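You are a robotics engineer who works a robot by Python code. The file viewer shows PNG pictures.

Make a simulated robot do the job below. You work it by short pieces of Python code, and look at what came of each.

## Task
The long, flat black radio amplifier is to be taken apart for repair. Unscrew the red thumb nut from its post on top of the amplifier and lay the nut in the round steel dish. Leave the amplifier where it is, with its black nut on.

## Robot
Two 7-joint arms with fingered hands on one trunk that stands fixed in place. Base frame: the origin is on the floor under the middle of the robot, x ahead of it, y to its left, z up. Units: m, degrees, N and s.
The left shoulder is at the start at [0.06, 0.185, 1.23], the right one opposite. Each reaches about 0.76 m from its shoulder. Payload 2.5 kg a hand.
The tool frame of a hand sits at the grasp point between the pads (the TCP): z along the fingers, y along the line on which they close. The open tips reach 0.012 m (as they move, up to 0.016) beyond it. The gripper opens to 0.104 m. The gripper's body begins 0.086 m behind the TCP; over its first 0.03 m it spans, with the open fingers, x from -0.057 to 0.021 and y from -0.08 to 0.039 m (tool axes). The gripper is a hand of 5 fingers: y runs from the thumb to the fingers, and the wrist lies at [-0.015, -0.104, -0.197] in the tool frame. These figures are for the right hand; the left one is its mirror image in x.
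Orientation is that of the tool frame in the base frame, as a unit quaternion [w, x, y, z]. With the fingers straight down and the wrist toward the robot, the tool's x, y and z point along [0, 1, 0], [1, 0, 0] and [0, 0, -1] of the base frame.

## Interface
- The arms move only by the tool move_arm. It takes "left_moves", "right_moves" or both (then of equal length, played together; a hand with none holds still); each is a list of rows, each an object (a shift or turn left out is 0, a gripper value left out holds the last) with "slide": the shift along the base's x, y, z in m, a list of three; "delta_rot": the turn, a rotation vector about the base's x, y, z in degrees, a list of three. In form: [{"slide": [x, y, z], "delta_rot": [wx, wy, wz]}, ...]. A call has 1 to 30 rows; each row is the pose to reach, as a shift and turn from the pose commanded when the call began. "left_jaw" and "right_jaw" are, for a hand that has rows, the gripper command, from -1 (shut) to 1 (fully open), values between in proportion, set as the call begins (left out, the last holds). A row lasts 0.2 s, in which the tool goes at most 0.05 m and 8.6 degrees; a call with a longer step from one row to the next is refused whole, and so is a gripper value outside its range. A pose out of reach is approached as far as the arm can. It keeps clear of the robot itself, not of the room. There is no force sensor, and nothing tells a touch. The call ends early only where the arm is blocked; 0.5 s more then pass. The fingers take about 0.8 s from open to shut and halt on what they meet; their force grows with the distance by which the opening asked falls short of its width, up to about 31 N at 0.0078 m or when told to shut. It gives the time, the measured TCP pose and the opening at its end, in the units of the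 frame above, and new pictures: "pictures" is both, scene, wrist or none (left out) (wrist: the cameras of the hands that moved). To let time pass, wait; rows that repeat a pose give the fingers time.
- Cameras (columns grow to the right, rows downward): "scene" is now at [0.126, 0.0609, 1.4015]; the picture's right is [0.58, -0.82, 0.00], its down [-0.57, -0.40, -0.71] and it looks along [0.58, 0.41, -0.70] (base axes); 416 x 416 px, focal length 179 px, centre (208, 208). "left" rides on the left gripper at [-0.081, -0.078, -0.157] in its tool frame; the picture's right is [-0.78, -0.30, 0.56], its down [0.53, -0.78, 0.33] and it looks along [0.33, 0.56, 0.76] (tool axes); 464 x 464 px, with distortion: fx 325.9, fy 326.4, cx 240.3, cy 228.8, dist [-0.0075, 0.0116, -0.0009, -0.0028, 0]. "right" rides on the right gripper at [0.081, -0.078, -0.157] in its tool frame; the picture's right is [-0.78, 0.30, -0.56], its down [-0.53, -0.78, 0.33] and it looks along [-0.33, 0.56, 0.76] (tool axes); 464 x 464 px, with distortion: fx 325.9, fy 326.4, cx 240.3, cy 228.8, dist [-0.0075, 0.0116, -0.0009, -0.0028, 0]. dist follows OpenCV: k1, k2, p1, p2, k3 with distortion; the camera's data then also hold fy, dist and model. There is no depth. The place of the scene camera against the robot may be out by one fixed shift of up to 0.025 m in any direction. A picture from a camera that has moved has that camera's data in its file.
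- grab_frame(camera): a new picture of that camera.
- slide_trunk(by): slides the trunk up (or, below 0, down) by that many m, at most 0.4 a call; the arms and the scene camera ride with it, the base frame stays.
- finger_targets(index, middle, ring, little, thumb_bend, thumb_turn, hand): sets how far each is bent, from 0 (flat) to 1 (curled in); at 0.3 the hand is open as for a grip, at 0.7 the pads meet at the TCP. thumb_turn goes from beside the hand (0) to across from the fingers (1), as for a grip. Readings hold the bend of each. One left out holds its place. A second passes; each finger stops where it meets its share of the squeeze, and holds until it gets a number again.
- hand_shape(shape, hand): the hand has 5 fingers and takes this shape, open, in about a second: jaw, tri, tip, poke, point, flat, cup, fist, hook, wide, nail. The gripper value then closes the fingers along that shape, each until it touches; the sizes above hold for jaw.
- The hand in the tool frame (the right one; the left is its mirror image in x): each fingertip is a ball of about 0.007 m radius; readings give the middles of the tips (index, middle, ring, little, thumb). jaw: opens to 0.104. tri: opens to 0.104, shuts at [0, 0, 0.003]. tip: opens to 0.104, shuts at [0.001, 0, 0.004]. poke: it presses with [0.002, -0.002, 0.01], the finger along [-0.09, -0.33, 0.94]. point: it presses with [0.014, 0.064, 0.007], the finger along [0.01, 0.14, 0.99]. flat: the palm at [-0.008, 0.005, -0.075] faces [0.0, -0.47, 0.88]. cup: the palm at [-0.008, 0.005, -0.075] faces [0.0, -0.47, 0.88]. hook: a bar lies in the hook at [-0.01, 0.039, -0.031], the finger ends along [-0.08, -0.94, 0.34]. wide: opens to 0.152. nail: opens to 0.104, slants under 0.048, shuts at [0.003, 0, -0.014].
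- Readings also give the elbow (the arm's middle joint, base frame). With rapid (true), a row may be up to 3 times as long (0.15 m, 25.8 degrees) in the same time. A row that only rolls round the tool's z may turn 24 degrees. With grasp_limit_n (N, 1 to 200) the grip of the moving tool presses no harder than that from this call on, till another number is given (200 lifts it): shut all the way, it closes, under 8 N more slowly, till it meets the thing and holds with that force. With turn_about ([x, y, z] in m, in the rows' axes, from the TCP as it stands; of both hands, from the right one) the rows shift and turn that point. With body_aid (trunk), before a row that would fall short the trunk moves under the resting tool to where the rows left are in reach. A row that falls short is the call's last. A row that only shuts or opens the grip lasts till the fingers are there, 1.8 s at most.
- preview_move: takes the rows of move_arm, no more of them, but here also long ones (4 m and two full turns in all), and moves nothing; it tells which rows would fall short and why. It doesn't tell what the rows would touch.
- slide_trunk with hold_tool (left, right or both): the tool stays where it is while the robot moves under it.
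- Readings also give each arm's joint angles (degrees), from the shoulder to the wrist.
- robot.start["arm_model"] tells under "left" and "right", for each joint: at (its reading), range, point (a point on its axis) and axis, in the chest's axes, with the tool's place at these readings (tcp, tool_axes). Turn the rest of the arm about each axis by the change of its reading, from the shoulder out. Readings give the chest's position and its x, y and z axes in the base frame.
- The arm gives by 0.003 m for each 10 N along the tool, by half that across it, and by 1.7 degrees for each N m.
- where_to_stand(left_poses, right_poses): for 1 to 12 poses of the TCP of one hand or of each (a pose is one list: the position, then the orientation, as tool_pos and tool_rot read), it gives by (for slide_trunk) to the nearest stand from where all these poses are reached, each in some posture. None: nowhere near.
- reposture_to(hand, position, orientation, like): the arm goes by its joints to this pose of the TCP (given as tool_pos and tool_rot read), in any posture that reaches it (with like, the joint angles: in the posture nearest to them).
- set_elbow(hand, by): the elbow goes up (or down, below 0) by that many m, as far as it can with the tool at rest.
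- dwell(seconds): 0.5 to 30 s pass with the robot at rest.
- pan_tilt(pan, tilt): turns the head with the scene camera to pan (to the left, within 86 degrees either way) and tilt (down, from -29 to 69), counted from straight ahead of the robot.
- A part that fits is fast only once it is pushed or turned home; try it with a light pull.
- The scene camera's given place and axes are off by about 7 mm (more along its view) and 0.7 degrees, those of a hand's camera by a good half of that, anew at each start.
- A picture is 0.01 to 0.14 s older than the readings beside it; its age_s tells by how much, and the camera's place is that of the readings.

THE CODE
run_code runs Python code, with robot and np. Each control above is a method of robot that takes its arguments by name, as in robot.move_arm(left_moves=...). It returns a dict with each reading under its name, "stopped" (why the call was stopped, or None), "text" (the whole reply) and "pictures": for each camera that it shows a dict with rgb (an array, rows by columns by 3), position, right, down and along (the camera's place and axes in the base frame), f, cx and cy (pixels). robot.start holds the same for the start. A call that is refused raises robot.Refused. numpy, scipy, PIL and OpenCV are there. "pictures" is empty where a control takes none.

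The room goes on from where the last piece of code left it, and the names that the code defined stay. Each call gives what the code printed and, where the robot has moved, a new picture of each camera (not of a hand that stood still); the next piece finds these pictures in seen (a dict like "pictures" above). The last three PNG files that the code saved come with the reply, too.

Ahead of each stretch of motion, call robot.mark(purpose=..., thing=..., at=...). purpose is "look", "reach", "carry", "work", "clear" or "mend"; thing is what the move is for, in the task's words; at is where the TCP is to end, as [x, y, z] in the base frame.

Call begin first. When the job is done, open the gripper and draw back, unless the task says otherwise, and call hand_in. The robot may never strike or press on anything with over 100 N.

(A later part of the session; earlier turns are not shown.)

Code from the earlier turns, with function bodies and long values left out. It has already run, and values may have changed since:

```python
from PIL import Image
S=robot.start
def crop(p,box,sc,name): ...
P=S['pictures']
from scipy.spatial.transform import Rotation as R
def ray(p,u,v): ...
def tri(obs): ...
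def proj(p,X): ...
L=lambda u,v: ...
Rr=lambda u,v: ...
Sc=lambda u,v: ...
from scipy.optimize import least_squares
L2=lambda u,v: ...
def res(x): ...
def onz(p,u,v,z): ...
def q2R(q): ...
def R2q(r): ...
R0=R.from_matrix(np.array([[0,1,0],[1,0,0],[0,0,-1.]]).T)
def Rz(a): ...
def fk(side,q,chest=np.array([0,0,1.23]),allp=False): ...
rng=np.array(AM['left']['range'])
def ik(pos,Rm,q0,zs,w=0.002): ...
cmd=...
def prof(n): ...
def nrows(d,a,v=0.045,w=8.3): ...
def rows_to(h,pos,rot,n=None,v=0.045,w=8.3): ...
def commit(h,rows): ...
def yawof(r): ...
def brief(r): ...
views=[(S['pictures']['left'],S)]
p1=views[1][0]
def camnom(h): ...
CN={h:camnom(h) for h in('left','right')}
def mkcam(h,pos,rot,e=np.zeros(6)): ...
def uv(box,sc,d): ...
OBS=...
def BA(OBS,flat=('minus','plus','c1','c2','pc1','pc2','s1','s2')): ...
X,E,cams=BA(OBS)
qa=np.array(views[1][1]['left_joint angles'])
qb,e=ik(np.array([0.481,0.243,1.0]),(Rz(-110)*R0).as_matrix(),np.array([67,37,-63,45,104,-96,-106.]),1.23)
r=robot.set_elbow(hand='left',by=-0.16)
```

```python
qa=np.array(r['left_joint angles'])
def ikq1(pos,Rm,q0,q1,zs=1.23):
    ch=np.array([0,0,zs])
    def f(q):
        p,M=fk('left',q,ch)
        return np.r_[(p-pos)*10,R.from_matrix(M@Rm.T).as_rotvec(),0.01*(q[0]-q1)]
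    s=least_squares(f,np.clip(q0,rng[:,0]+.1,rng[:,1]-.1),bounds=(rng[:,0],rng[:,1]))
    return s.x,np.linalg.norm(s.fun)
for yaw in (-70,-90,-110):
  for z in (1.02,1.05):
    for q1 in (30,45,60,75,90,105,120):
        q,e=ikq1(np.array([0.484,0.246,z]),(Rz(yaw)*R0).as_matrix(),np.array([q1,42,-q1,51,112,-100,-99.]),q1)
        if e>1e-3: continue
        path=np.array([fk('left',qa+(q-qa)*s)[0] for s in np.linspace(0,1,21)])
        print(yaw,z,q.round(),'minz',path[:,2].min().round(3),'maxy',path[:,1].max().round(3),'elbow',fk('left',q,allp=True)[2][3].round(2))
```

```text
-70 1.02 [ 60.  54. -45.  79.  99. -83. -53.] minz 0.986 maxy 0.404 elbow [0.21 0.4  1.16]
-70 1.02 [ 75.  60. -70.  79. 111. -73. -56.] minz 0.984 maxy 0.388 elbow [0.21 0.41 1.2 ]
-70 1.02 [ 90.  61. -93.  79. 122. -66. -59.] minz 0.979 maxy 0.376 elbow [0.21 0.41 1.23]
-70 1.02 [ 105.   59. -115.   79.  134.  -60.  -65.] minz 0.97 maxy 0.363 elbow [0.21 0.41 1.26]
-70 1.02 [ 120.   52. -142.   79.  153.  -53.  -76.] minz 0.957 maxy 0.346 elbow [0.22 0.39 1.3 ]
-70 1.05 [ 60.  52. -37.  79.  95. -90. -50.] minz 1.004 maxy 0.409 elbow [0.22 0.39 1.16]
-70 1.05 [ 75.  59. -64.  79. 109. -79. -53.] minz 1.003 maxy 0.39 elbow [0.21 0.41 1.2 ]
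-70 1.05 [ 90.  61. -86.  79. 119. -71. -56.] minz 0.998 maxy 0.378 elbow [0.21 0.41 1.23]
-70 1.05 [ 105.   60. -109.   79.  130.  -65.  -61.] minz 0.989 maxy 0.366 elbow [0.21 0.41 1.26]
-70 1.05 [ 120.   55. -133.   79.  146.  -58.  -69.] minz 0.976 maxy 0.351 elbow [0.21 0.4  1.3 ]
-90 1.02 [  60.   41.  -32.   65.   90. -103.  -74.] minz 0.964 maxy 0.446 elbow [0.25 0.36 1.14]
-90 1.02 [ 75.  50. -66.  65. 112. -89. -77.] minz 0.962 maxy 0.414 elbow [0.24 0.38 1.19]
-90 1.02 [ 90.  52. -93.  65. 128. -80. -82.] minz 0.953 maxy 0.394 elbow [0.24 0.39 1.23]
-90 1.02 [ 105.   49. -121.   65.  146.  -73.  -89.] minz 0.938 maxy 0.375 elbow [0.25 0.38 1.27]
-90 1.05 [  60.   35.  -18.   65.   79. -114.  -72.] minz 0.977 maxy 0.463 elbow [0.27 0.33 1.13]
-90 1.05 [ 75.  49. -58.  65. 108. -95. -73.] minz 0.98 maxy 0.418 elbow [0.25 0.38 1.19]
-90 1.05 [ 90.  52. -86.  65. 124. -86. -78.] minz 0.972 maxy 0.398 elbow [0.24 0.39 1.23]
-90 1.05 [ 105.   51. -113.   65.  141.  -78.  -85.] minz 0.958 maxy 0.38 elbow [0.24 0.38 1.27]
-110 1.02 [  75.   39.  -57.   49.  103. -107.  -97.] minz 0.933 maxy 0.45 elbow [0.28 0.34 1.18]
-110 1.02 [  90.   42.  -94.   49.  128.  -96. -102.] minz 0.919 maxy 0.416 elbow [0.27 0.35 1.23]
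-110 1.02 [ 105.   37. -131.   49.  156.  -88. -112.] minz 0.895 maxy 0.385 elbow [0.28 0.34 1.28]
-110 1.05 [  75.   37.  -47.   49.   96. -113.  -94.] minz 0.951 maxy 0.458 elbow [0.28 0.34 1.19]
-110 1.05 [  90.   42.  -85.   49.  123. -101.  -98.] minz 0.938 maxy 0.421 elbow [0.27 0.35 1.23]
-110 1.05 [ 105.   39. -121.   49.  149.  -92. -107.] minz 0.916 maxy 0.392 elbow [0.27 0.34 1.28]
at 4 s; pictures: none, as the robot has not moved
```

```python
tp=np.array([0.484,0.246,1.025]);tr=Rz(-70)*R0
r=robot.reposture_to(hand='left',position=list(tp),orientation=R2q(tr),like=[62,54,-47,79,100,-82,-53]);brief(r)
cmd['left']=[tp,tr]
print(r['text'][-420:])
g=robot.grab_frame(camera='left');p2=g['pictures']['left'] if 'pictures' in g else g
print({a:b for a,b in p2.items() if a!='rgb'})
print(proj(mkcam('left',tp,tr,E['left']),np.array([X['red'],X['black']])))
crop(p2,(180,150,380,370),5,'a.png')
for a in (-110,-120):
    lr=rows_to('left',[0.484,0.246,0.96],Rz(a)*R0)
    base=np.array([0.484,0.246,0.93])-cmd['left'][0]
    rows=lr+[{'slide':list(base),'delta_rot':lr[-1]['delta_rot']}]+[{'slide':list(base),'delta_rot':list(Rz(b+70).as_rotvec(degrees=True))} for b in range(a+20,141,20)]
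    print(a,len(lr),robot.preview_move(left_moves=rows)['text'][:300])
```

```text
None t 8.5 pos [0.4843, 0.2452, 1.0247] rot [ -0.17   0.   -69.85] gap 0.0318 q [60.5, 54.5, -45.5, 78.9, 99.0, -82.9, -52.7] elbow [0.2132, 0.3982, 1.1593] chest [-0.0011, 0.0011, 1.2309]
9, 0.0025], [-0.0108, 0.0581, 0.004], [-0.0278, 0.0592, 0.0002], [-0.0434, 0.0563, -0.0189], [0.0, -0.0591, 0.0016]]
right_joint angles: [105.4, 67.5, -85.8, 127.2, -106.1, 82.5, -119.5]
right_elbow: [0.1758, -0.4257, 1.2647]
trunk travel left (down, up): [-0.625, 0.315]
chest position: [-0.0011, 0.0011, 1.2309]
chest axes: [[1.0, 0.0, -0.0001], [0.0, 1.0, 0.0001], [0.0001, -0.0001, 1.0]]
head pan, tilt: [35.3, 44.5]
{'position': array([0.3833, 0.2935, 1.1825]), 'right': array([-0.8306,  0.0122, -0.5567]), 'down': array([ 0.2369,  0.9125, -0.3336]), 'along': array([ 0.5038, -0.4091, -0.7609]), 'f': 325.9, 'cx': 240.3, 'cy': 228.8, 'fy': 326.4, 'dist': array([-0.0075,  0.0116, -0.0009, -0.0028,  0.    ]), 'model': 'radial', 'age_s': 0.032}
[[306.8956222  317.79332969]
 [274.26828512 286.71233922]]
-110 6 left hand would fall short: row 19 (row 19: joint 4 at its end (1 is at the shoulder); short by 0.002 m and 94.0 degrees; another posture of the arm reaches the last pose; with body_aid the robot looks for a place from which the rows are in reach)
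left fingertips at the last pose, as now bent (base 
-120 7 left hand would fall short: row 20, 21 (row 20: the arm is stretched; short by 0.002 m and 105.0 degrees; another posture of the arm reaches the last pose; with body_aid the robot looks for a place from which the rows are in reach)
left fingertips at the last pose, as now bent (base frame): [[0.467,
at 9 s; pictures: scene, left, a.png
```

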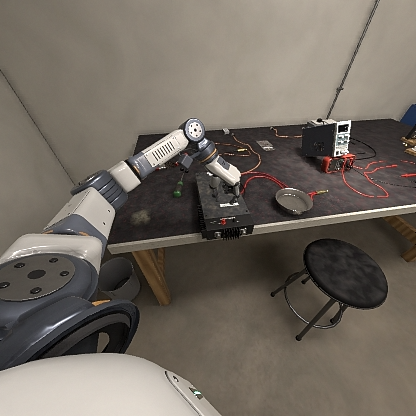

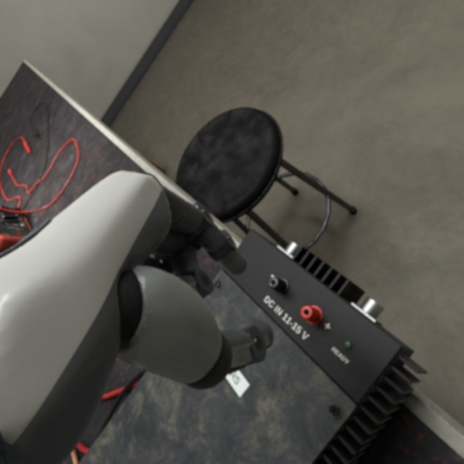

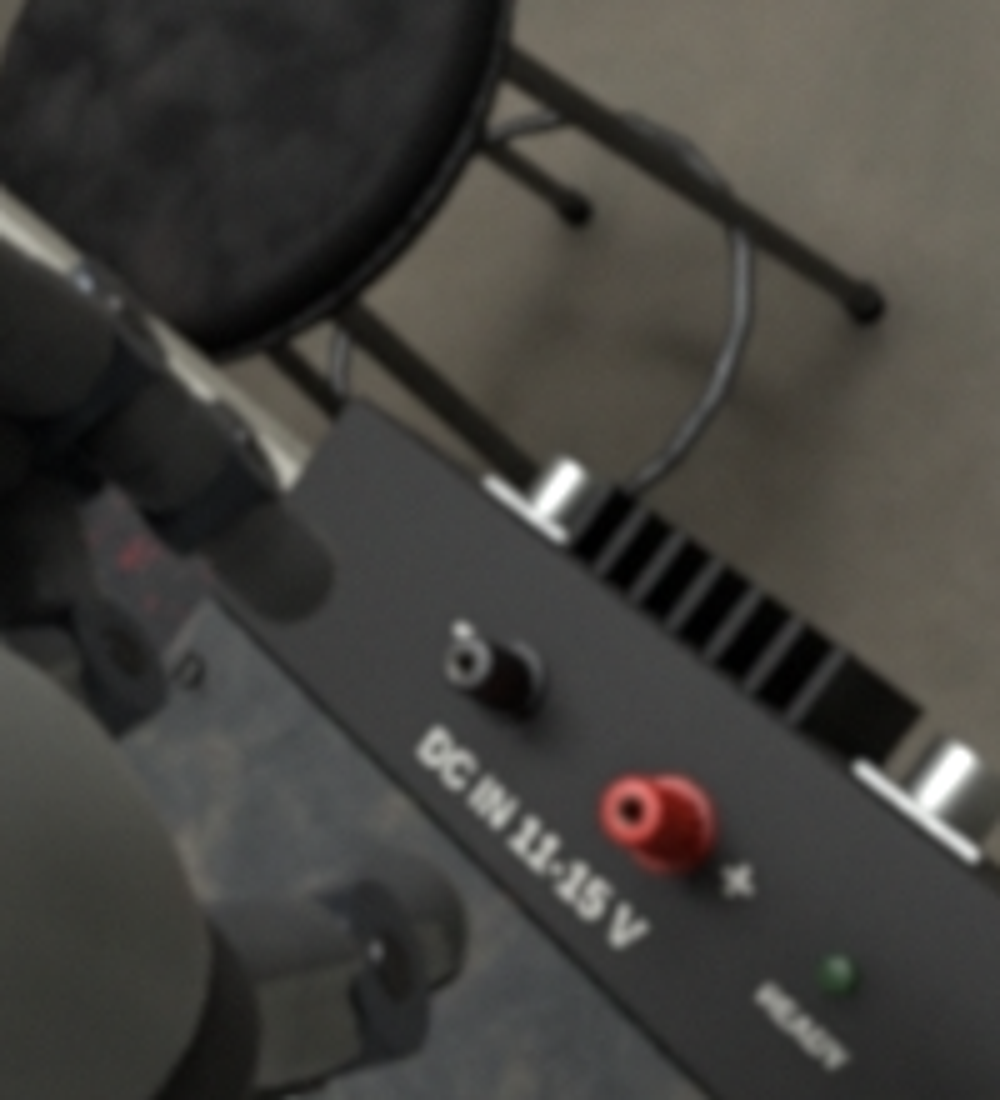

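```python
OBS[2]=('left',np.array([0.4555,0.2625,1.0315]),OBS[2][2],OBS[2][3])
OBS.append(('left',tp.copy(),tr,uv((180,150),5,dict(red=(631,810),black=(466,661),minus=(462,632),plus=(738,880),led=(836,974),s1=(188,672),c1=(350,397),pc1=(212,594)))))
import inspect
def BA(OBS,flat=('minus','plus','c1','c2','pc1','pc2','s1','s2')):
    names=sorted({k for o in OBS for k in o[3]});n=len(names);m=len(OBS)
    sg=np.array([0.0013 if i<3 else 0.0005 for i in range(m)])[:,None]
    X0=np.array([tri([(mkcam(o[0],o[1],o[2]),*o[3][k]) for o in OBS if k in o[3]])[0] if sum(k in o[3] for o in OBS)>1 else [0.5,0.24,0.914] for k in names])
    def un(x): return x[:3*n].reshape(n,3),{'left':x[3*n:3*n+6],'right':x[3*n+6:3*n+12]},x[3*n+12:].reshape(m,6)
    def cams(x):
        X,E,D=un(x)
        return [mkcam(o[0],o[1]+d[:3],R.from_rotvec(d[3:])*o[2],E[o[0]]) for o,d in zip(OBS,D)]
    def f(x):
        X,E,D=un(x);r=[]
        for o,c in zip(OBS,cams(x)):
            ks=list(o[3]);r.append(((proj(c,X[[names.index(k) for k in ks]])-np.array([o[3][k] for k in ks]))/0.4).ravel())
        for h in E: r+= [E[h][:3]/0.0025,E[h][3:]/np.radians(0.3)]
        r+=[(D[:,:3]/sg).ravel(),(D[:,3:]/np.radians(0.15)).ravel()]
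        z=X[[names.index(k) for k in flat if k in names],2];r.append((z-z.mean())/0.0007)
        r.append([(X[names.index('red'),2]-X[names.index('black'),2])/0.0003])
        return np.concatenate(r)
    s=least_squares(f,np.r_[X0.ravel(),np.zeros(12+6*m)],x_scale=1e-3)
    X,E,D=un(s.x);C=np.sqrt(np.diag(np.linalg.inv(s.jac.T@s.jac)))
    for i,k in enumerate(names): print(k,X[i].round(4),C[3*i:3*i+3].round(4))
    print('mount',E['left'][:3].round(4),np.degrees(E['left'][3:]).round(2),'cost',s.cost, 'D',D[:,:3].round(4))
    return dict(zip(names,X)),E,cams(s.x)
X,E,cams=BA(OBS)
for a in (-110,-120):
    lr=rows_to('left',[0.484,0.246,0.96],Rz(a)*R0)
    base=np.array([0.484,0.246,0.93])-cmd['left'][0]
    rows=lr+[{'slide':list(base),'delta_rot':lr[-1]['delta_rot']}]+[{'slide':list(base),'delta_rot':[0,0,b+70]} for b in range(a+20,141,20)]
    print(a,len(lr),robot.preview_move(left_moves=rows)['text'][:300])
```

```text
black [0.5116 0.2144 0.9357] [0.0021 0.0014 0.0038]
c1 [0.5438 0.149  0.9176] [0.0024 0.0016 0.004 ]
c2 [0.4221 0.27   0.9179] [0.0014 0.0013 0.004 ]
led [0.4596 0.2679 0.919 ] [0.0018 0.0013 0.0045]
minus [0.5213 0.2037 0.9181] [0.0021 0.0014 0.004 ]
pc1 [0.5808 0.1857 0.9182] [0.0027 0.0016 0.004 ]
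pc2 [0.4586 0.3076 0.9184] [0.0017 0.0015 0.004 ]
plus [0.4737 0.2528 0.9181] [0.0017 0.0013 0.004 ]
red [0.4836 0.2429 0.9357] [0.0018 0.0013 0.0038]
s1 [0.586  0.2013 0.9182] [0.0028 0.0015 0.004 ]
s2 [0.4752 0.3124 0.9181] [0.0018 0.0016 0.004 ]
mount [-0.0008  0.0035 -0.0003] [ 0.27 -0.01 -0.2 ] cost 21.582108058209897 D [[ 0.0004  0.0009  0.0004]
 [ 0.0001  0.0002 -0.0001]
 [-0.0002 -0.0007 -0.0001]
 [-0.     -0.0001 -0.    ]]
-110 6 every row is in reach
left fingertips at the last pose, as now bent (base frame): [[0.47, 0.263, 0.926], [0.48, 0.237, 0.977], [0.469, 0.225, 0.985], [0.461, 0.216, 0.992], [0.499, 0.228, 0.927]]
-120 7 every row is in reach
left fingertips at the last pose, as now bent (base frame): [[0.467, 0.26, 0.926], [0.481, 0.237, 0.977], [0.473, 0.222, 0.985], [0.466, 0.213, 0.992], [0.502, 0.231, 0.927]]
at 9 s; pictures: scene
```

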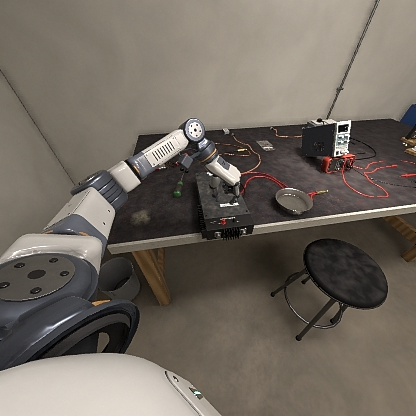

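```python
def go(pos,rot,jaw=None,pics='wrist',**k):
    kw={a:k.pop(a) for a in ('v','w','n') if a in k}
    lr=rows_to('left',pos,rot,**kw)
    if jaw is not None: k['left_jaw']=jaw
    r=robot.move_arm(left_moves=lr,pictures=pics,**k);commit('left',lr);brief(r);return r
r=go([0.4836,0.243,0.958],Rz(-120)*R0)
p3=robot.grab_frame(camera='left')['pictures']['left'];print(r['left_fingertips'])
from PIL import ImageDraw
def overlay(p,cam,pts,box=(180,200,360,380),sc=6,name='a.png',balls=()):
    im=Image.fromarray(p['rgb']).crop(box);im=im.resize((im.width*sc,im.height*sc),Image.BICUBIC);d=ImageDraw.Draw(im)
    for x in pts:
        u,v=(proj(cam,x)[0]-box[:2])*sc;d.ellipse([u-2,v-2,u+2,v+2],fill=(0,255,255))
    for x in balls:
        a=x-cam['position'];a/=np.linalg.norm(a);e1=np.cross(a,[0,0,1]);e1/=np.linalg.norm(e1);e2=np.cross(a,e1)
        t=np.linspace(0,2*np.pi,25)[:,None];q=(proj(cam,x+0.007*(np.cos(t)*e1+np.sin(t)*e2))-box[:2])*sc
        for u,v in q: d.ellipse([u-1.5,v-1.5,u+1.5,v+1.5],fill=(255,255,0))
    im.save(name)
def tipsw(r): return [cmd['left'][0]+cmd['left'][1].apply(r['left_fingertips'][i]) for i in (0,4)]
c3=mkcam('left',*cmd['left'],E['left'])
overlay(p3,c3,list(X.values()),balls=tipsw(r))
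crop(p3,(180,200,360,380),6,'b.png')
```

```text
None t 10.4 pos [0.4839, 0.2433, 0.9587] rot [-2.9000e-01 -1.0000e-01 -1.2016e+02] gap 0.0318 q [70.5, 31.1, -54.7, 36.8, 93.8, -108.2, -114.1] elbow [0.2909, 0.3093, 1.1605] chest [-0.0012, 0.0013, 1.2309]
[[-0.0006, 0.0226, 0.0033], [0.0091, -0.0036, -0.047], [0.0246, -0.0072, -0.0552], [0.0371, -0.0072, -0.0621], [-0.0005, -0.023, 0.0032]]
at 10 s; pictures: scene, left, a.png, b.png
```

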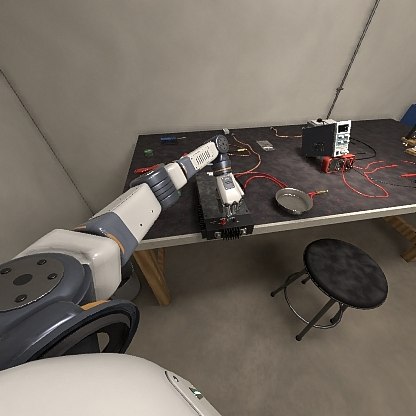

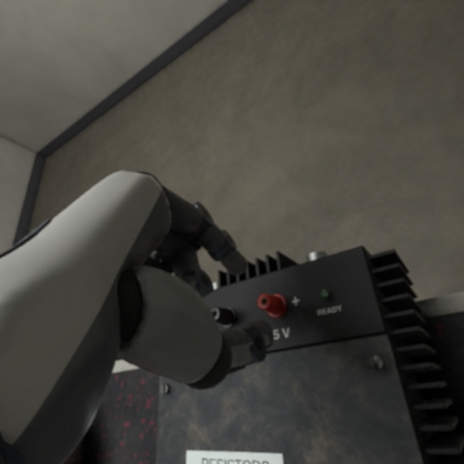

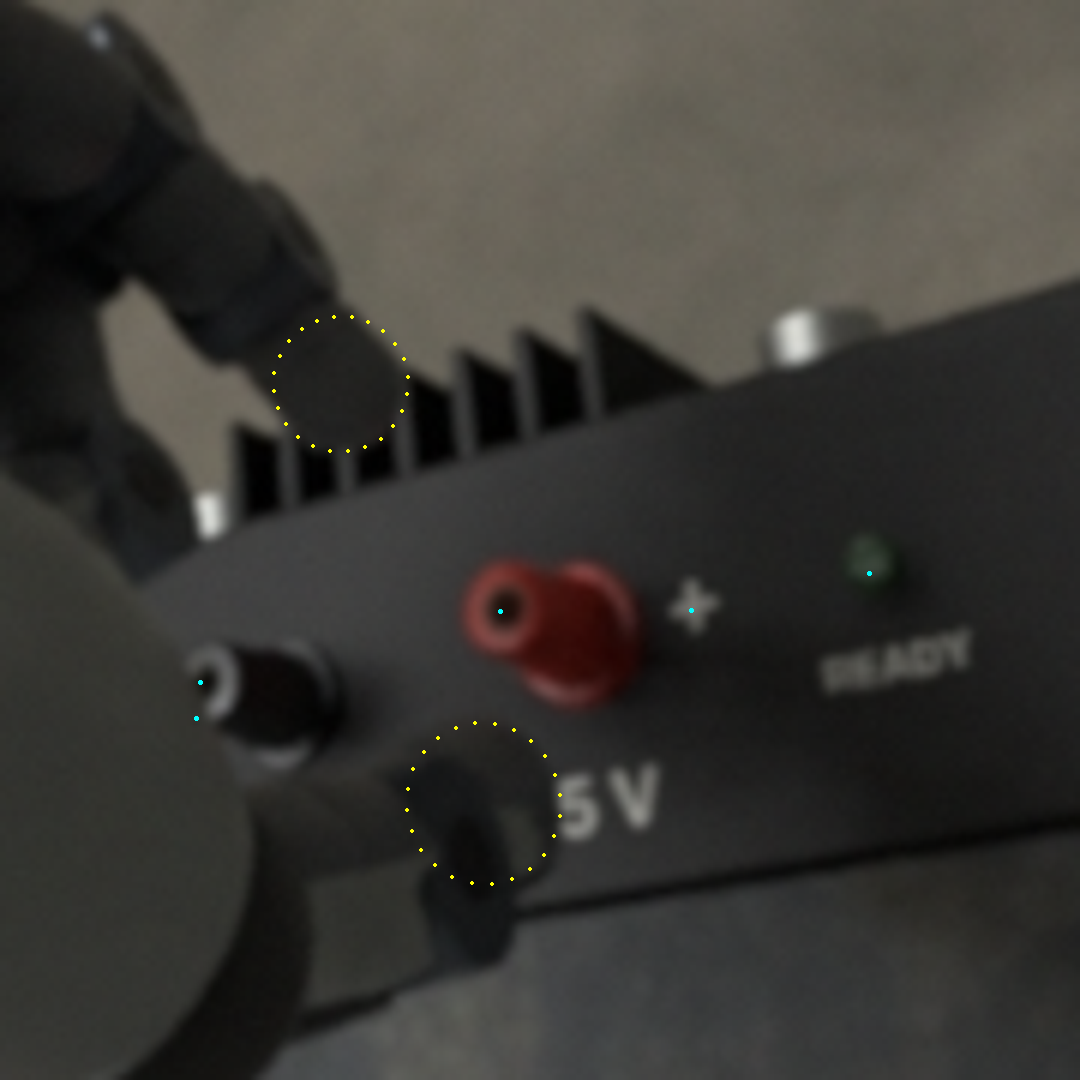

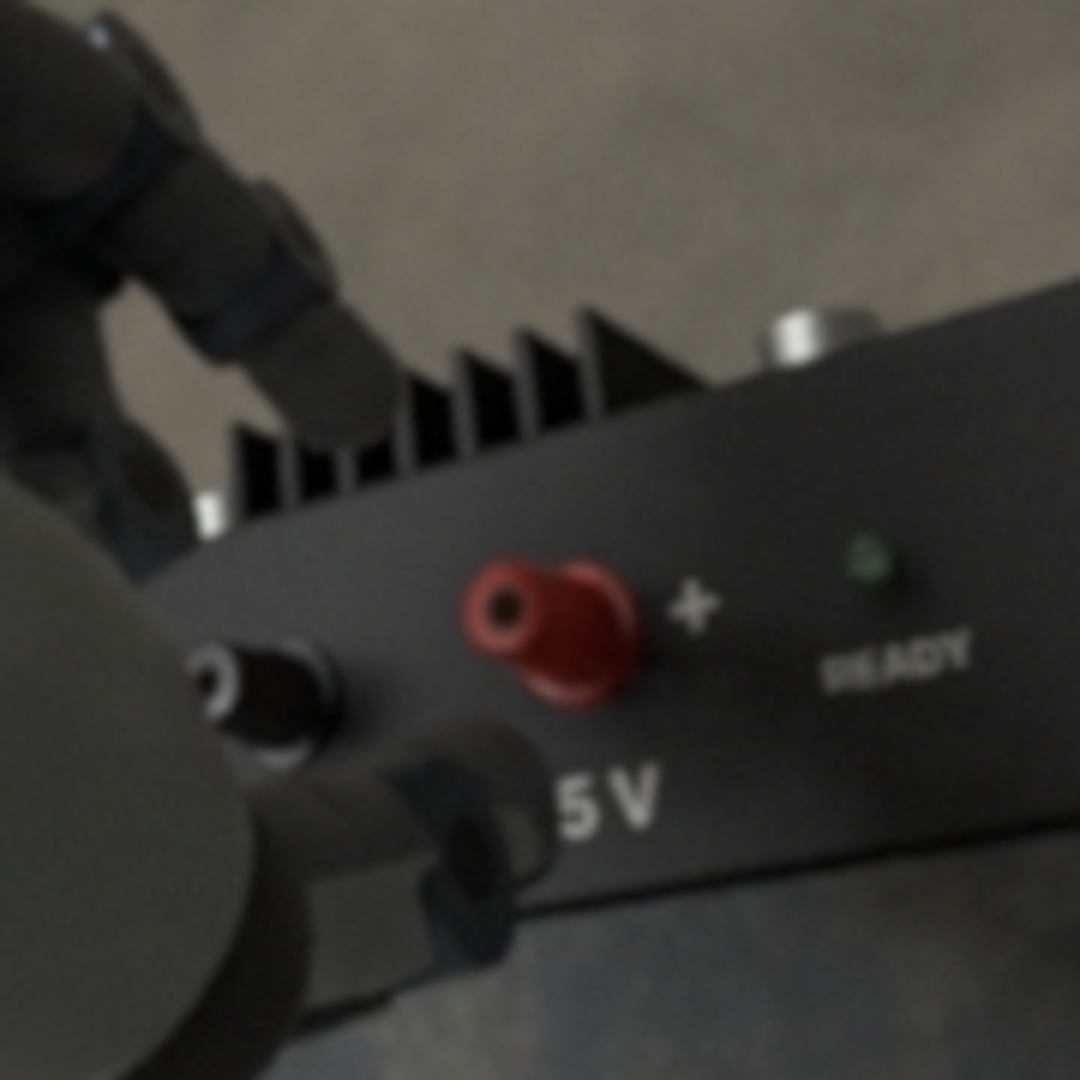

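```python
OBS.append(('left',cmd['left'][0].copy(),cmd['left'][1],dict(**uv((180,200),6,dict(red=(505,607),black=(205,682),plus=(694,605),led=(871,563))),c2=(363,246.5),s2=(377,362.5),s1=(165.5,388.5),pc2=(387.5,332.5))))
TIPS=[(np.array([-0.0006,0.0226,0.0033]),(180+336/6,200+381/6)),(np.array([-0.0005,-0.023,0.0032]),(180+478/6,200+797/6))]
def BA(OBS,flat=('minus','plus','c1','c2','pc1','pc2','s1','s2')):
    names=sorted({k for o in OBS for k in o[3]});n=len(names);m=len(OBS)
    sg=np.array([0.0013 if i<3 else 0.0005 for i in range(m)])[:,None]
    X0=np.array([X.get(k,X['red']) for k in names])
    def un(x): return x[:3*n].reshape(n,3),{'left':x[3*n:3*n+6],'right':x[3*n+6:3*n+12]},x[3*n+12:].reshape(m,6)
    def cams(x):
        _,E,D=un(x)
        return [mkcam(o[0],o[1]+d[:3],R.from_rotvec(d[3:])*o[2],E[o[0]]) for o,d in zip(OBS,D)]
    def f(x):
        Y,E,D=un(x);r=[]
        for o,c in zip(OBS,cams(x)):
            ks=list(o[3]);r.append(((proj(c,Y[[names.index(k) for k in ks]])-np.array([o[3][k] for k in ks]))/0.5).ravel())
        for h in E: r+= [E[h][:3]/0.0025,E[h][3:]/np.radians(0.3)]
        r+=[(D[:,:3]/sg).ravel(),(D[:,3:]/np.radians(0.15)).ravel()]
        z=Y[[names.index(k) for k in flat if k in names],2];r.append((z-z.mean())/0.0007)
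        r.append([(Y[names.index('red'),2]-Y[names.index('black'),2])/0.0003])
        c=mkcam('left',np.zeros(3),R.identity(),E['left'])
        for t,u in TIPS: r.append((proj(c,t)[0]-u)/0.7)
        return np.concatenate(r)
    s=least_squares(f,np.r_[X0.ravel(),np.zeros(12+6*m)],x_scale=1e-3)
    Y,E,D=un(s.x);C=np.sqrt(np.diag(np.linalg.inv(s.jac.T@s.jac)))
    for i,k in enumerate(names):
        if k in('red','black','plus','c2'): print(k,Y[i].round(4),C[3*i:3*i+3].round(4))
    print('mount',E['left'][:3].round(4),np.degrees(E['left'][3:]).round(2),'cost',s.cost, 'D',D[:,:3].round(4))
    return dict(zip(names,Y)),E,cams(s.x)
X,E,cams=BA(OBS)
def rings(p,cam,spec,c,box,sc,name):
    im=Image.fromarray(p['rgb']).crop(box);im=im.resize((im.width*sc,im.height*sc),Image.BICUBIC);d=ImageDraw.Draw(im)
    t=np.linspace(0,2*np.pi,37)
    for (rad,dz),col in zip(spec,[(0,255,255),(255,255,0),(0,255,0),(255,255,255)]):
        for u,v in (proj(cam,c+np.stack([rad*np.cos(t),rad*np.sin(t),0*t+dz],1))-box[:2])*sc: d.ellipse([u-1.5,v-1.5,u+1.5,v+1.5],fill=col)
    im.save(name)
rings(p3,cams[-1],[(0.005,0),(0.0065,-0.014),(0.008,-0.016)],X['red'],(245,280,305,330),16,'a.png')
```

```text
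black [0.5115 0.2148 0.9347] [0.0007 0.0008 0.0015]
c2 [0.4217 0.2709 0.9167] [0.0006 0.0006 0.0016]
plus [0.4732 0.2531 0.9178] [0.0006 0.0007 0.0016]
red [0.4833 0.2432 0.9347] [0.0006 0.0007 0.0015]
mount [-0.0006  0.003   0.0002] [ 0.31  0.03 -0.29] cost 23.389901908173115 D [[ 0.0001  0.0015  0.0002]
 [ 0.0001  0.0003 -0.0002]
 [-0.0004 -0.0004  0.0001]
 [-0.0002 -0.     -0.    ]
 [ 0.0002 -0.0002  0.    ]]
at 10 s; pictures: a.png
```

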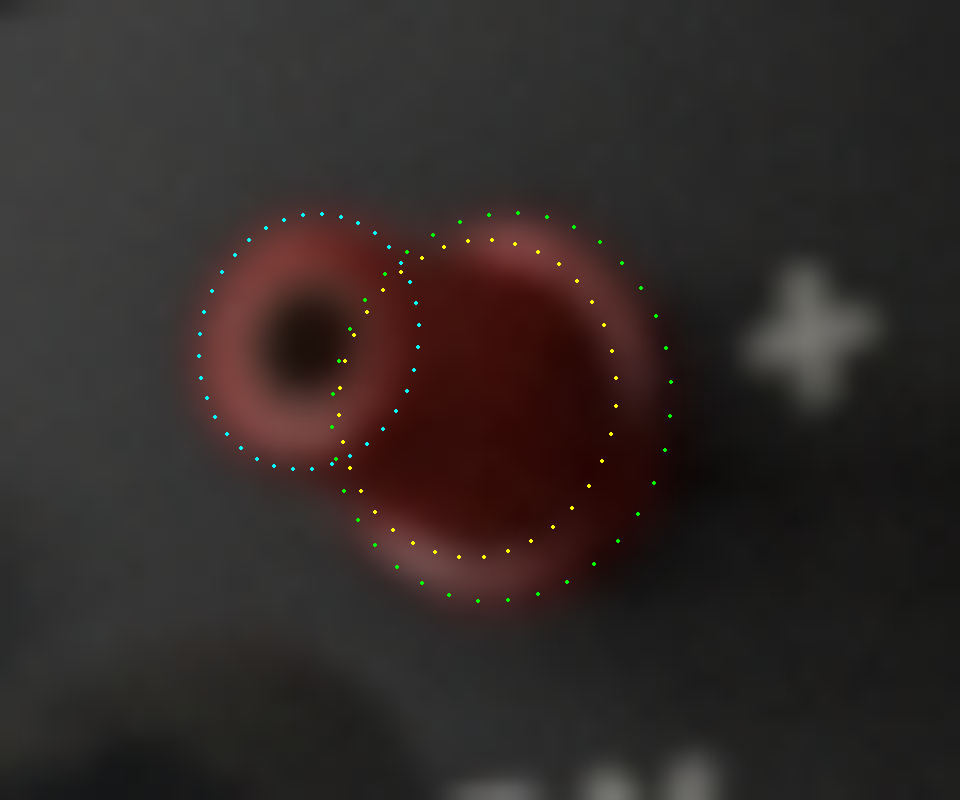

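```python
NX=np.array([0.4833,0.2432,0.932])
r=go(NX,Rz(-120)*R0,jaw=-0.5,v=0.011,pics='wrist');pa=r['pictures']['left']
c=mkcam('left',*cmd['left'],E['left'])
overlay(pa,c,[X['red'],X['plus'],X['led']],box=(200,240,320,360),sc=8,balls=tipsw(r),name='a.png')
u=proj(c,X['plus'])[0];print(u,proj(c,X['red']))
```

```text
None t 11.6 pos [0.4829, 0.2423, 0.9314] rot [-1.0000e-01  1.0000e-01 -1.2002e+02] gap 0.0235 q [68.3, 29.6, -54.9, 33.7, 92.6, -105.6, -117.3] elbow [0.2912, 0.3044, 1.1521] chest [-0.0012, 0.0012, 1.2309]
[276.25504588 293.6825415 ] [[240.62616346 294.0323868 ]]
at 12 s; pictures: scene, left, a.png
```

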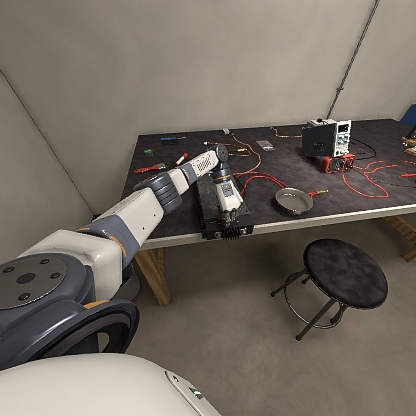

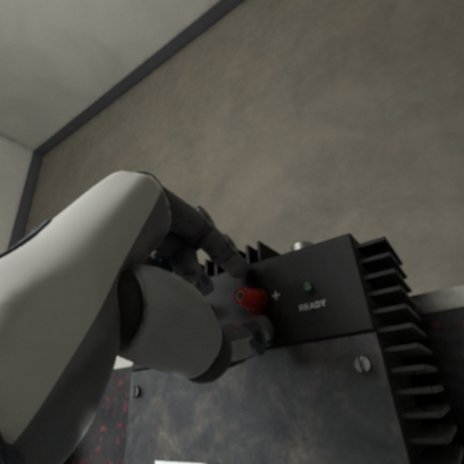

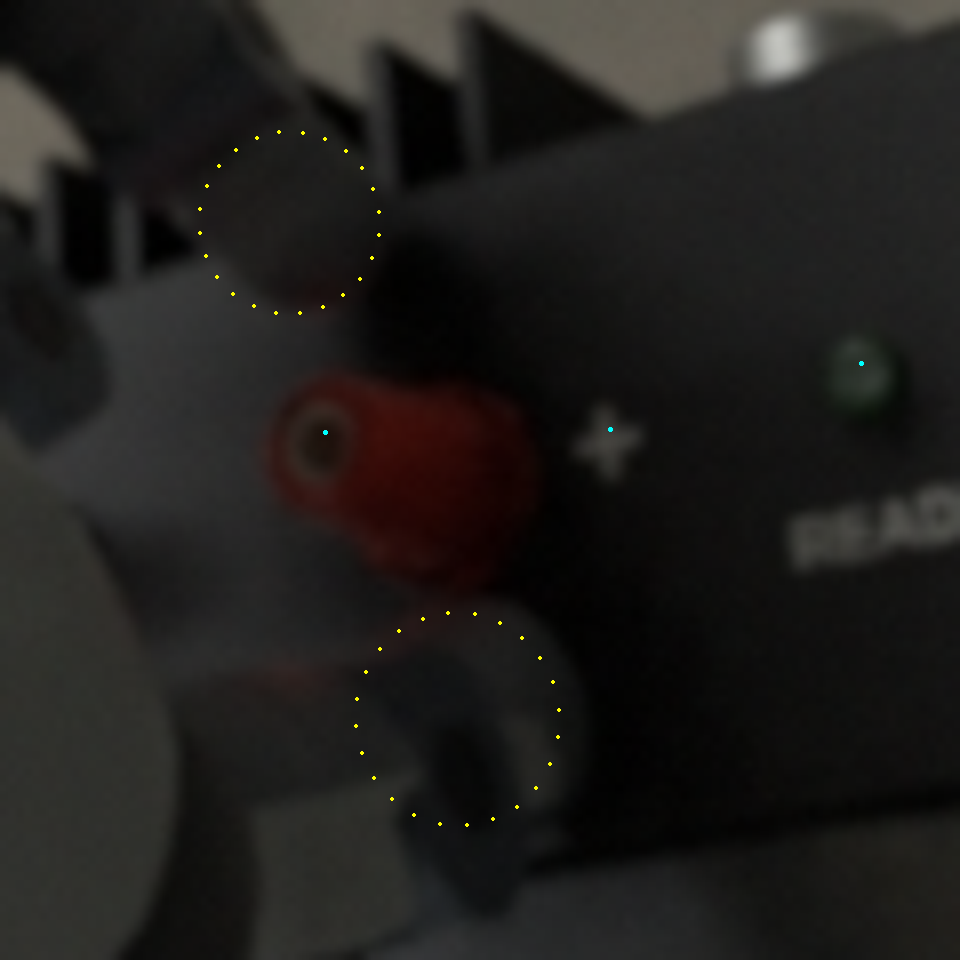

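```python
def bright(p,g=0.55):
    q=dict(p);q['rgb']=(255*(p['rgb']/255.)**g).astype(np.uint8);return q
def avg(n=3,cam='left'):
    ps=[robot.grab_frame(camera=cam) for _ in range(n)]
    q=dict(ps[-1]['pictures'][cam]);q['rgb']=np.mean([x['pictures'][cam]['rgb'] for x in ps],0);return q,ps[-1]
pa,g=avg(2);print(g.keys());print(r['left_fingertips'],g.get('left_fingertips'))
overlay(bright(pa),c,[X['red'],X['plus'],X['led']],box=(200,240,320,360),sc=8,balls=tipsw(r),name='a.png')
```

```text
dict_keys(['stopped', 'text', 'taken', 'pictures'])
[[0.0006, 0.02, 0.0037], [0.0091, -0.0036, -0.047], [0.0246, -0.0072, -0.0552], [0.0362, -0.008, -0.0623], [0.0003, -0.0208, 0.0031]] None
at 12 s; pictures: a.png
```

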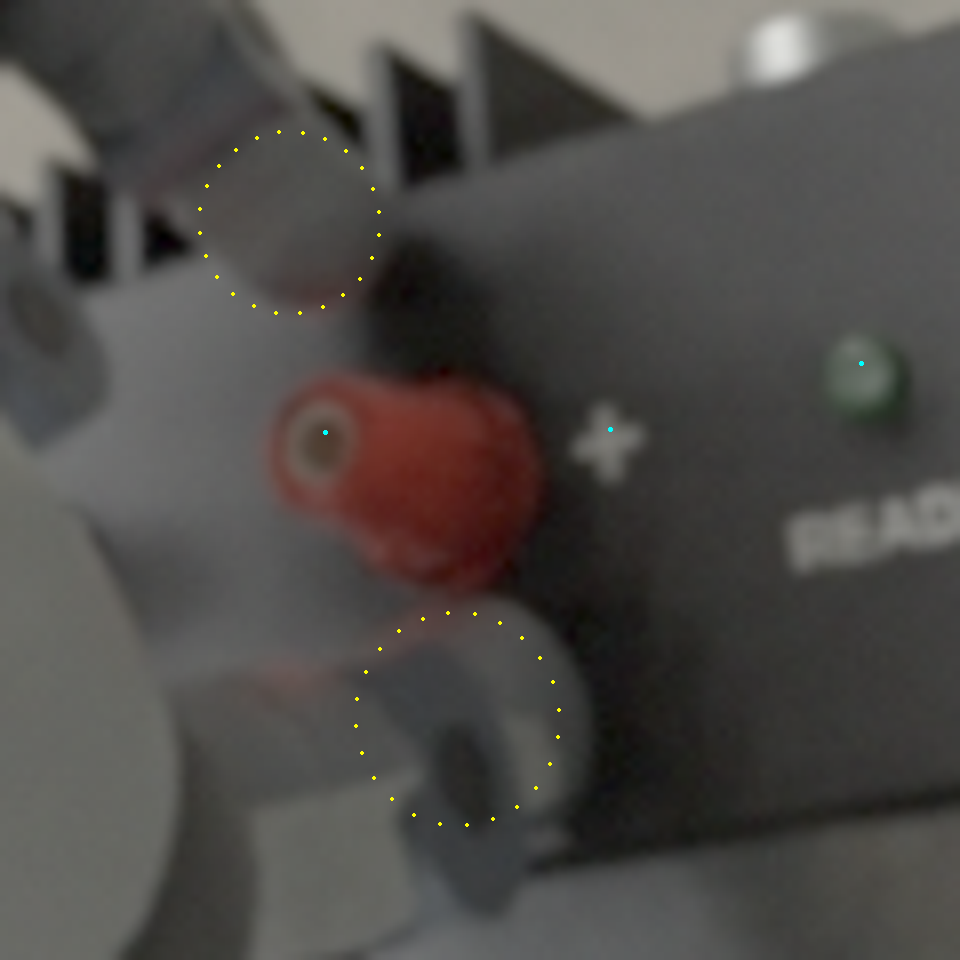

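```python
robot.mark(purpose='work',thing='red thumb nut',at=[0.4833,0.2432,0.933])
Z0={'slide':[0,0,0],'delta_rot':[0,0,0]}
r=robot.move_arm(left_moves=[Z0],left_jaw=-1,grasp_limit_n=20,pictures='wrist');brief(r);print(r['left_fingertips'])
pb=r['pictures']['left']
overlay(bright(pb),c,[X['red'],X['plus'],X['led']],box=(200,240,320,360),sc=8,balls=tipsw(r),name='a.png')
def turn(ang,dz=0,step=20,jaw=None,pics='wrist',dxy=(0,0),**k):
    n=nrows(0,abs(ang),w=step)
    lr=[{'slide':[float(dxy[0]*s),float(dxy[1]*s),float(dz*s)],'delta_rot':[0,0,float(ang*s)]} for s in prof(n)]
    if jaw is not None: k['left_jaw']=jaw
    r=robot.move_arm(left_moves=lr,pictures=pics,**k);commit('left',lr);brief(r);return r
if 0.006<r['left_finger_gap']<0.015:
    r=turn(240,0.0007,step=16);print(r['left_fingertips'])
    pc=r['pictures']['left'];c=mkcam('left',*cmd['left'],E['left'])
    overlay(bright(pc),c,list(X.values()),box=(200,240,320,360),sc=8,balls=tipsw(r),name='b.png')
```

```text
None t 13.1 pos [0.4823, 0.2436, 0.931] rot [  -0.2     0.2  -120.02] gap 0.0043 q [68.4, 29.6, -54.9, 33.6, 92.5, -105.6, -117.3] elbow [0.2912, 0.3044, 1.1521] chest [-0.0011, 0.0014, 1.2309]
[[-0.0005, 0.0089, 0.0048], [0.0089, -0.0042, -0.0517], [0.0246, -0.0064, -0.0598], [0.0358, -0.008, -0.0663], [0.0008, -0.0122, 0.0024]]
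at 13 s; pictures: scene, left, a.png
```

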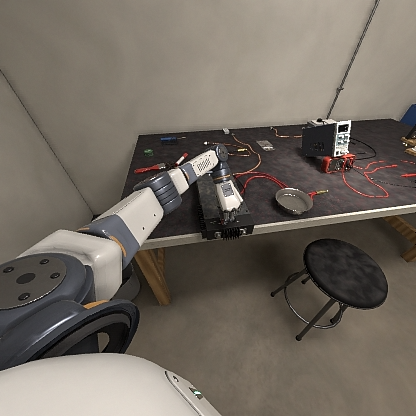

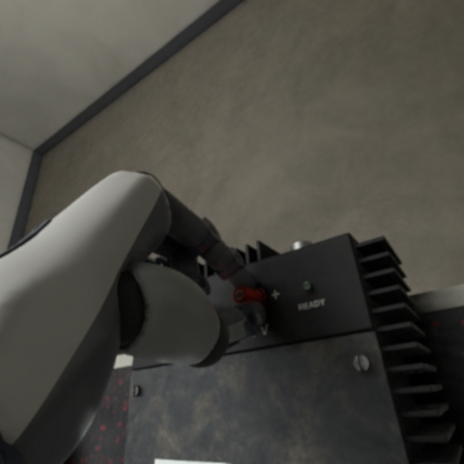

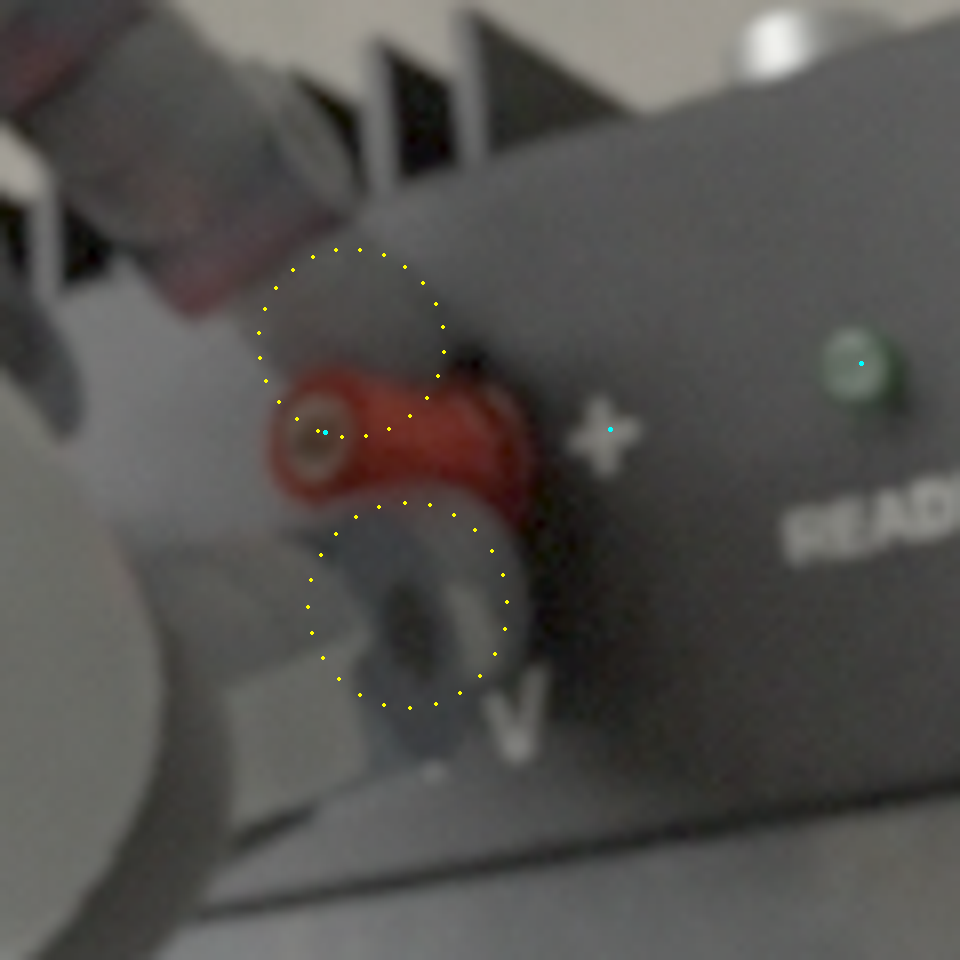

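```python
r=turn(240,0.0007,step=16);print(r['left_fingertips'])
pc,_=avg(2);c=mkcam('left',*cmd['left'],E['left'])
overlay(bright(pc),c,list(X.values()),box=(200,240,320,360),sc=8,name='b.png')
```

```text
None t 16.9 pos [0.4815, 0.2432, 0.9342] rot [-1.0000e-01 -1.0000e-01  1.2016e+02] gap 0.0 q [76.7, 25.8, -87.1, 62.7, 65.7, -115.9, 155.0] elbow [0.3029, 0.2822, 1.1753] chest [-0.0016, 0.0, 1.2288]
[[-0.0039, -0.0116, -0.0013], [0.0089, -0.0042, -0.0517], [0.0254, -0.0071, -0.056], [0.0362, -0.0086, -0.0619], [0.0058, 0.0086, -0.0042]]
at 17 s; pictures: scene, left, b.png
```

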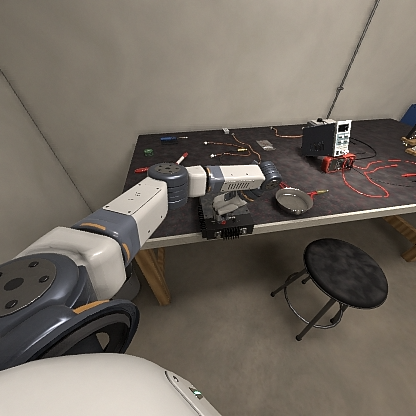

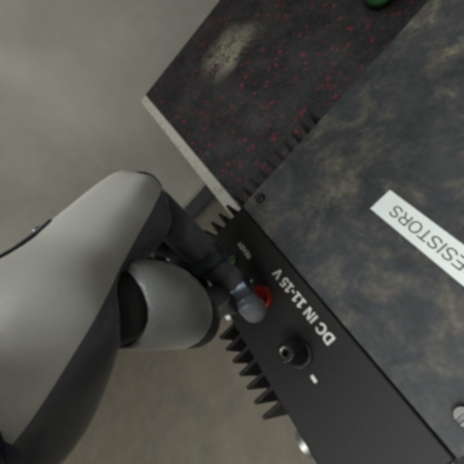

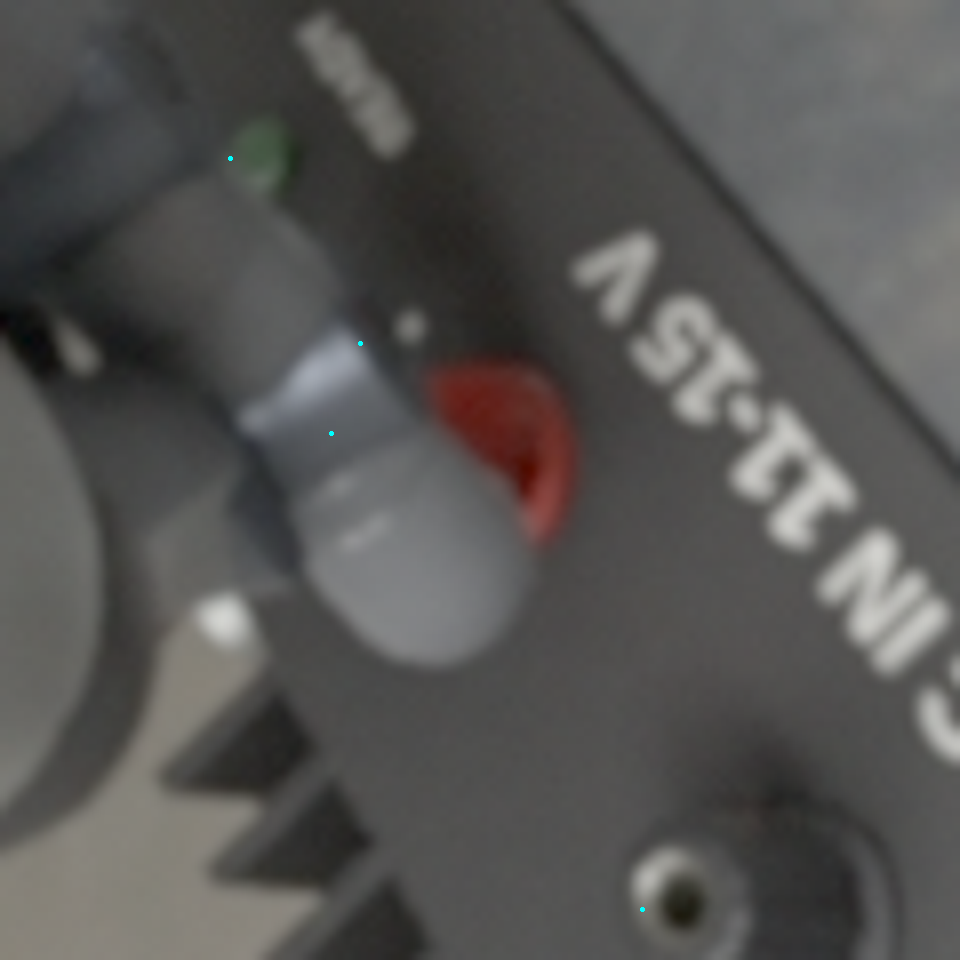

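```python
robot.mark(purpose='mend',thing='red thumb nut',at=[0.4833,0.2432,0.952])
r=go([0.4833,0.2432,0.952],cmd['left'][1],v=0.012,pics='none');print(r['left_fingertips'])
r=turn(-40,step=16,jaw=-0.4);print(r['left_fingertips'],r['left_bend'])
pd,_=avg(3);c=mkcam('left',*cmd['left'],E['left'])
overlay(bright(pd),c,list(X.values()),box=(200,240,320,360),sc=8,name='a.png',balls=tipsw(r))
overlay(bright(pd),c,list(X.values()),box=(144,144,464,464),sc=3,name='b.png')
```

```text
None t 17.8 pos [0.4809, 0.2434, 0.9522] rot [  0.     0.   120.02] gap 0.0 q [80.7, 26.7, -91.5, 64.1, 70.5, -115.5, 155.7] elbow [0.3085, 0.287, 1.1913] chest [0.0003, 0.0008, 1.2313]
[[-0.0052, -0.0132, -0.0029], [0.0089, -0.0016, -0.0509], [0.0252, -0.0068, -0.0594], [0.0356, -0.0081, -0.0654], [0.006, 0.0057, -0.0015]]
None t 19.1 pos [0.4815, 0.244, 0.9525] rot [ 0.   0.  79.9] gap 0.0281 q [89.0, 37.1, -105.6, 90.8, 62.8, -100.3, 135.2] elbow [0.2893, 0.334, 1.2217] chest [0.0004, 0.0008, 1.2313]
[[-0.0006, 0.0221, 0.0039], [0.0093, -0.0037, -0.0469], [0.0254, -0.0067, -0.0552], [0.036, -0.0075, -0.062], [0.0007, -0.0234, 0.0028]] [0.58, 0.93, 0.95, 0.96, 0.59, 1.0]
at 19 s; pictures: scene, left, a.png, b.png
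```

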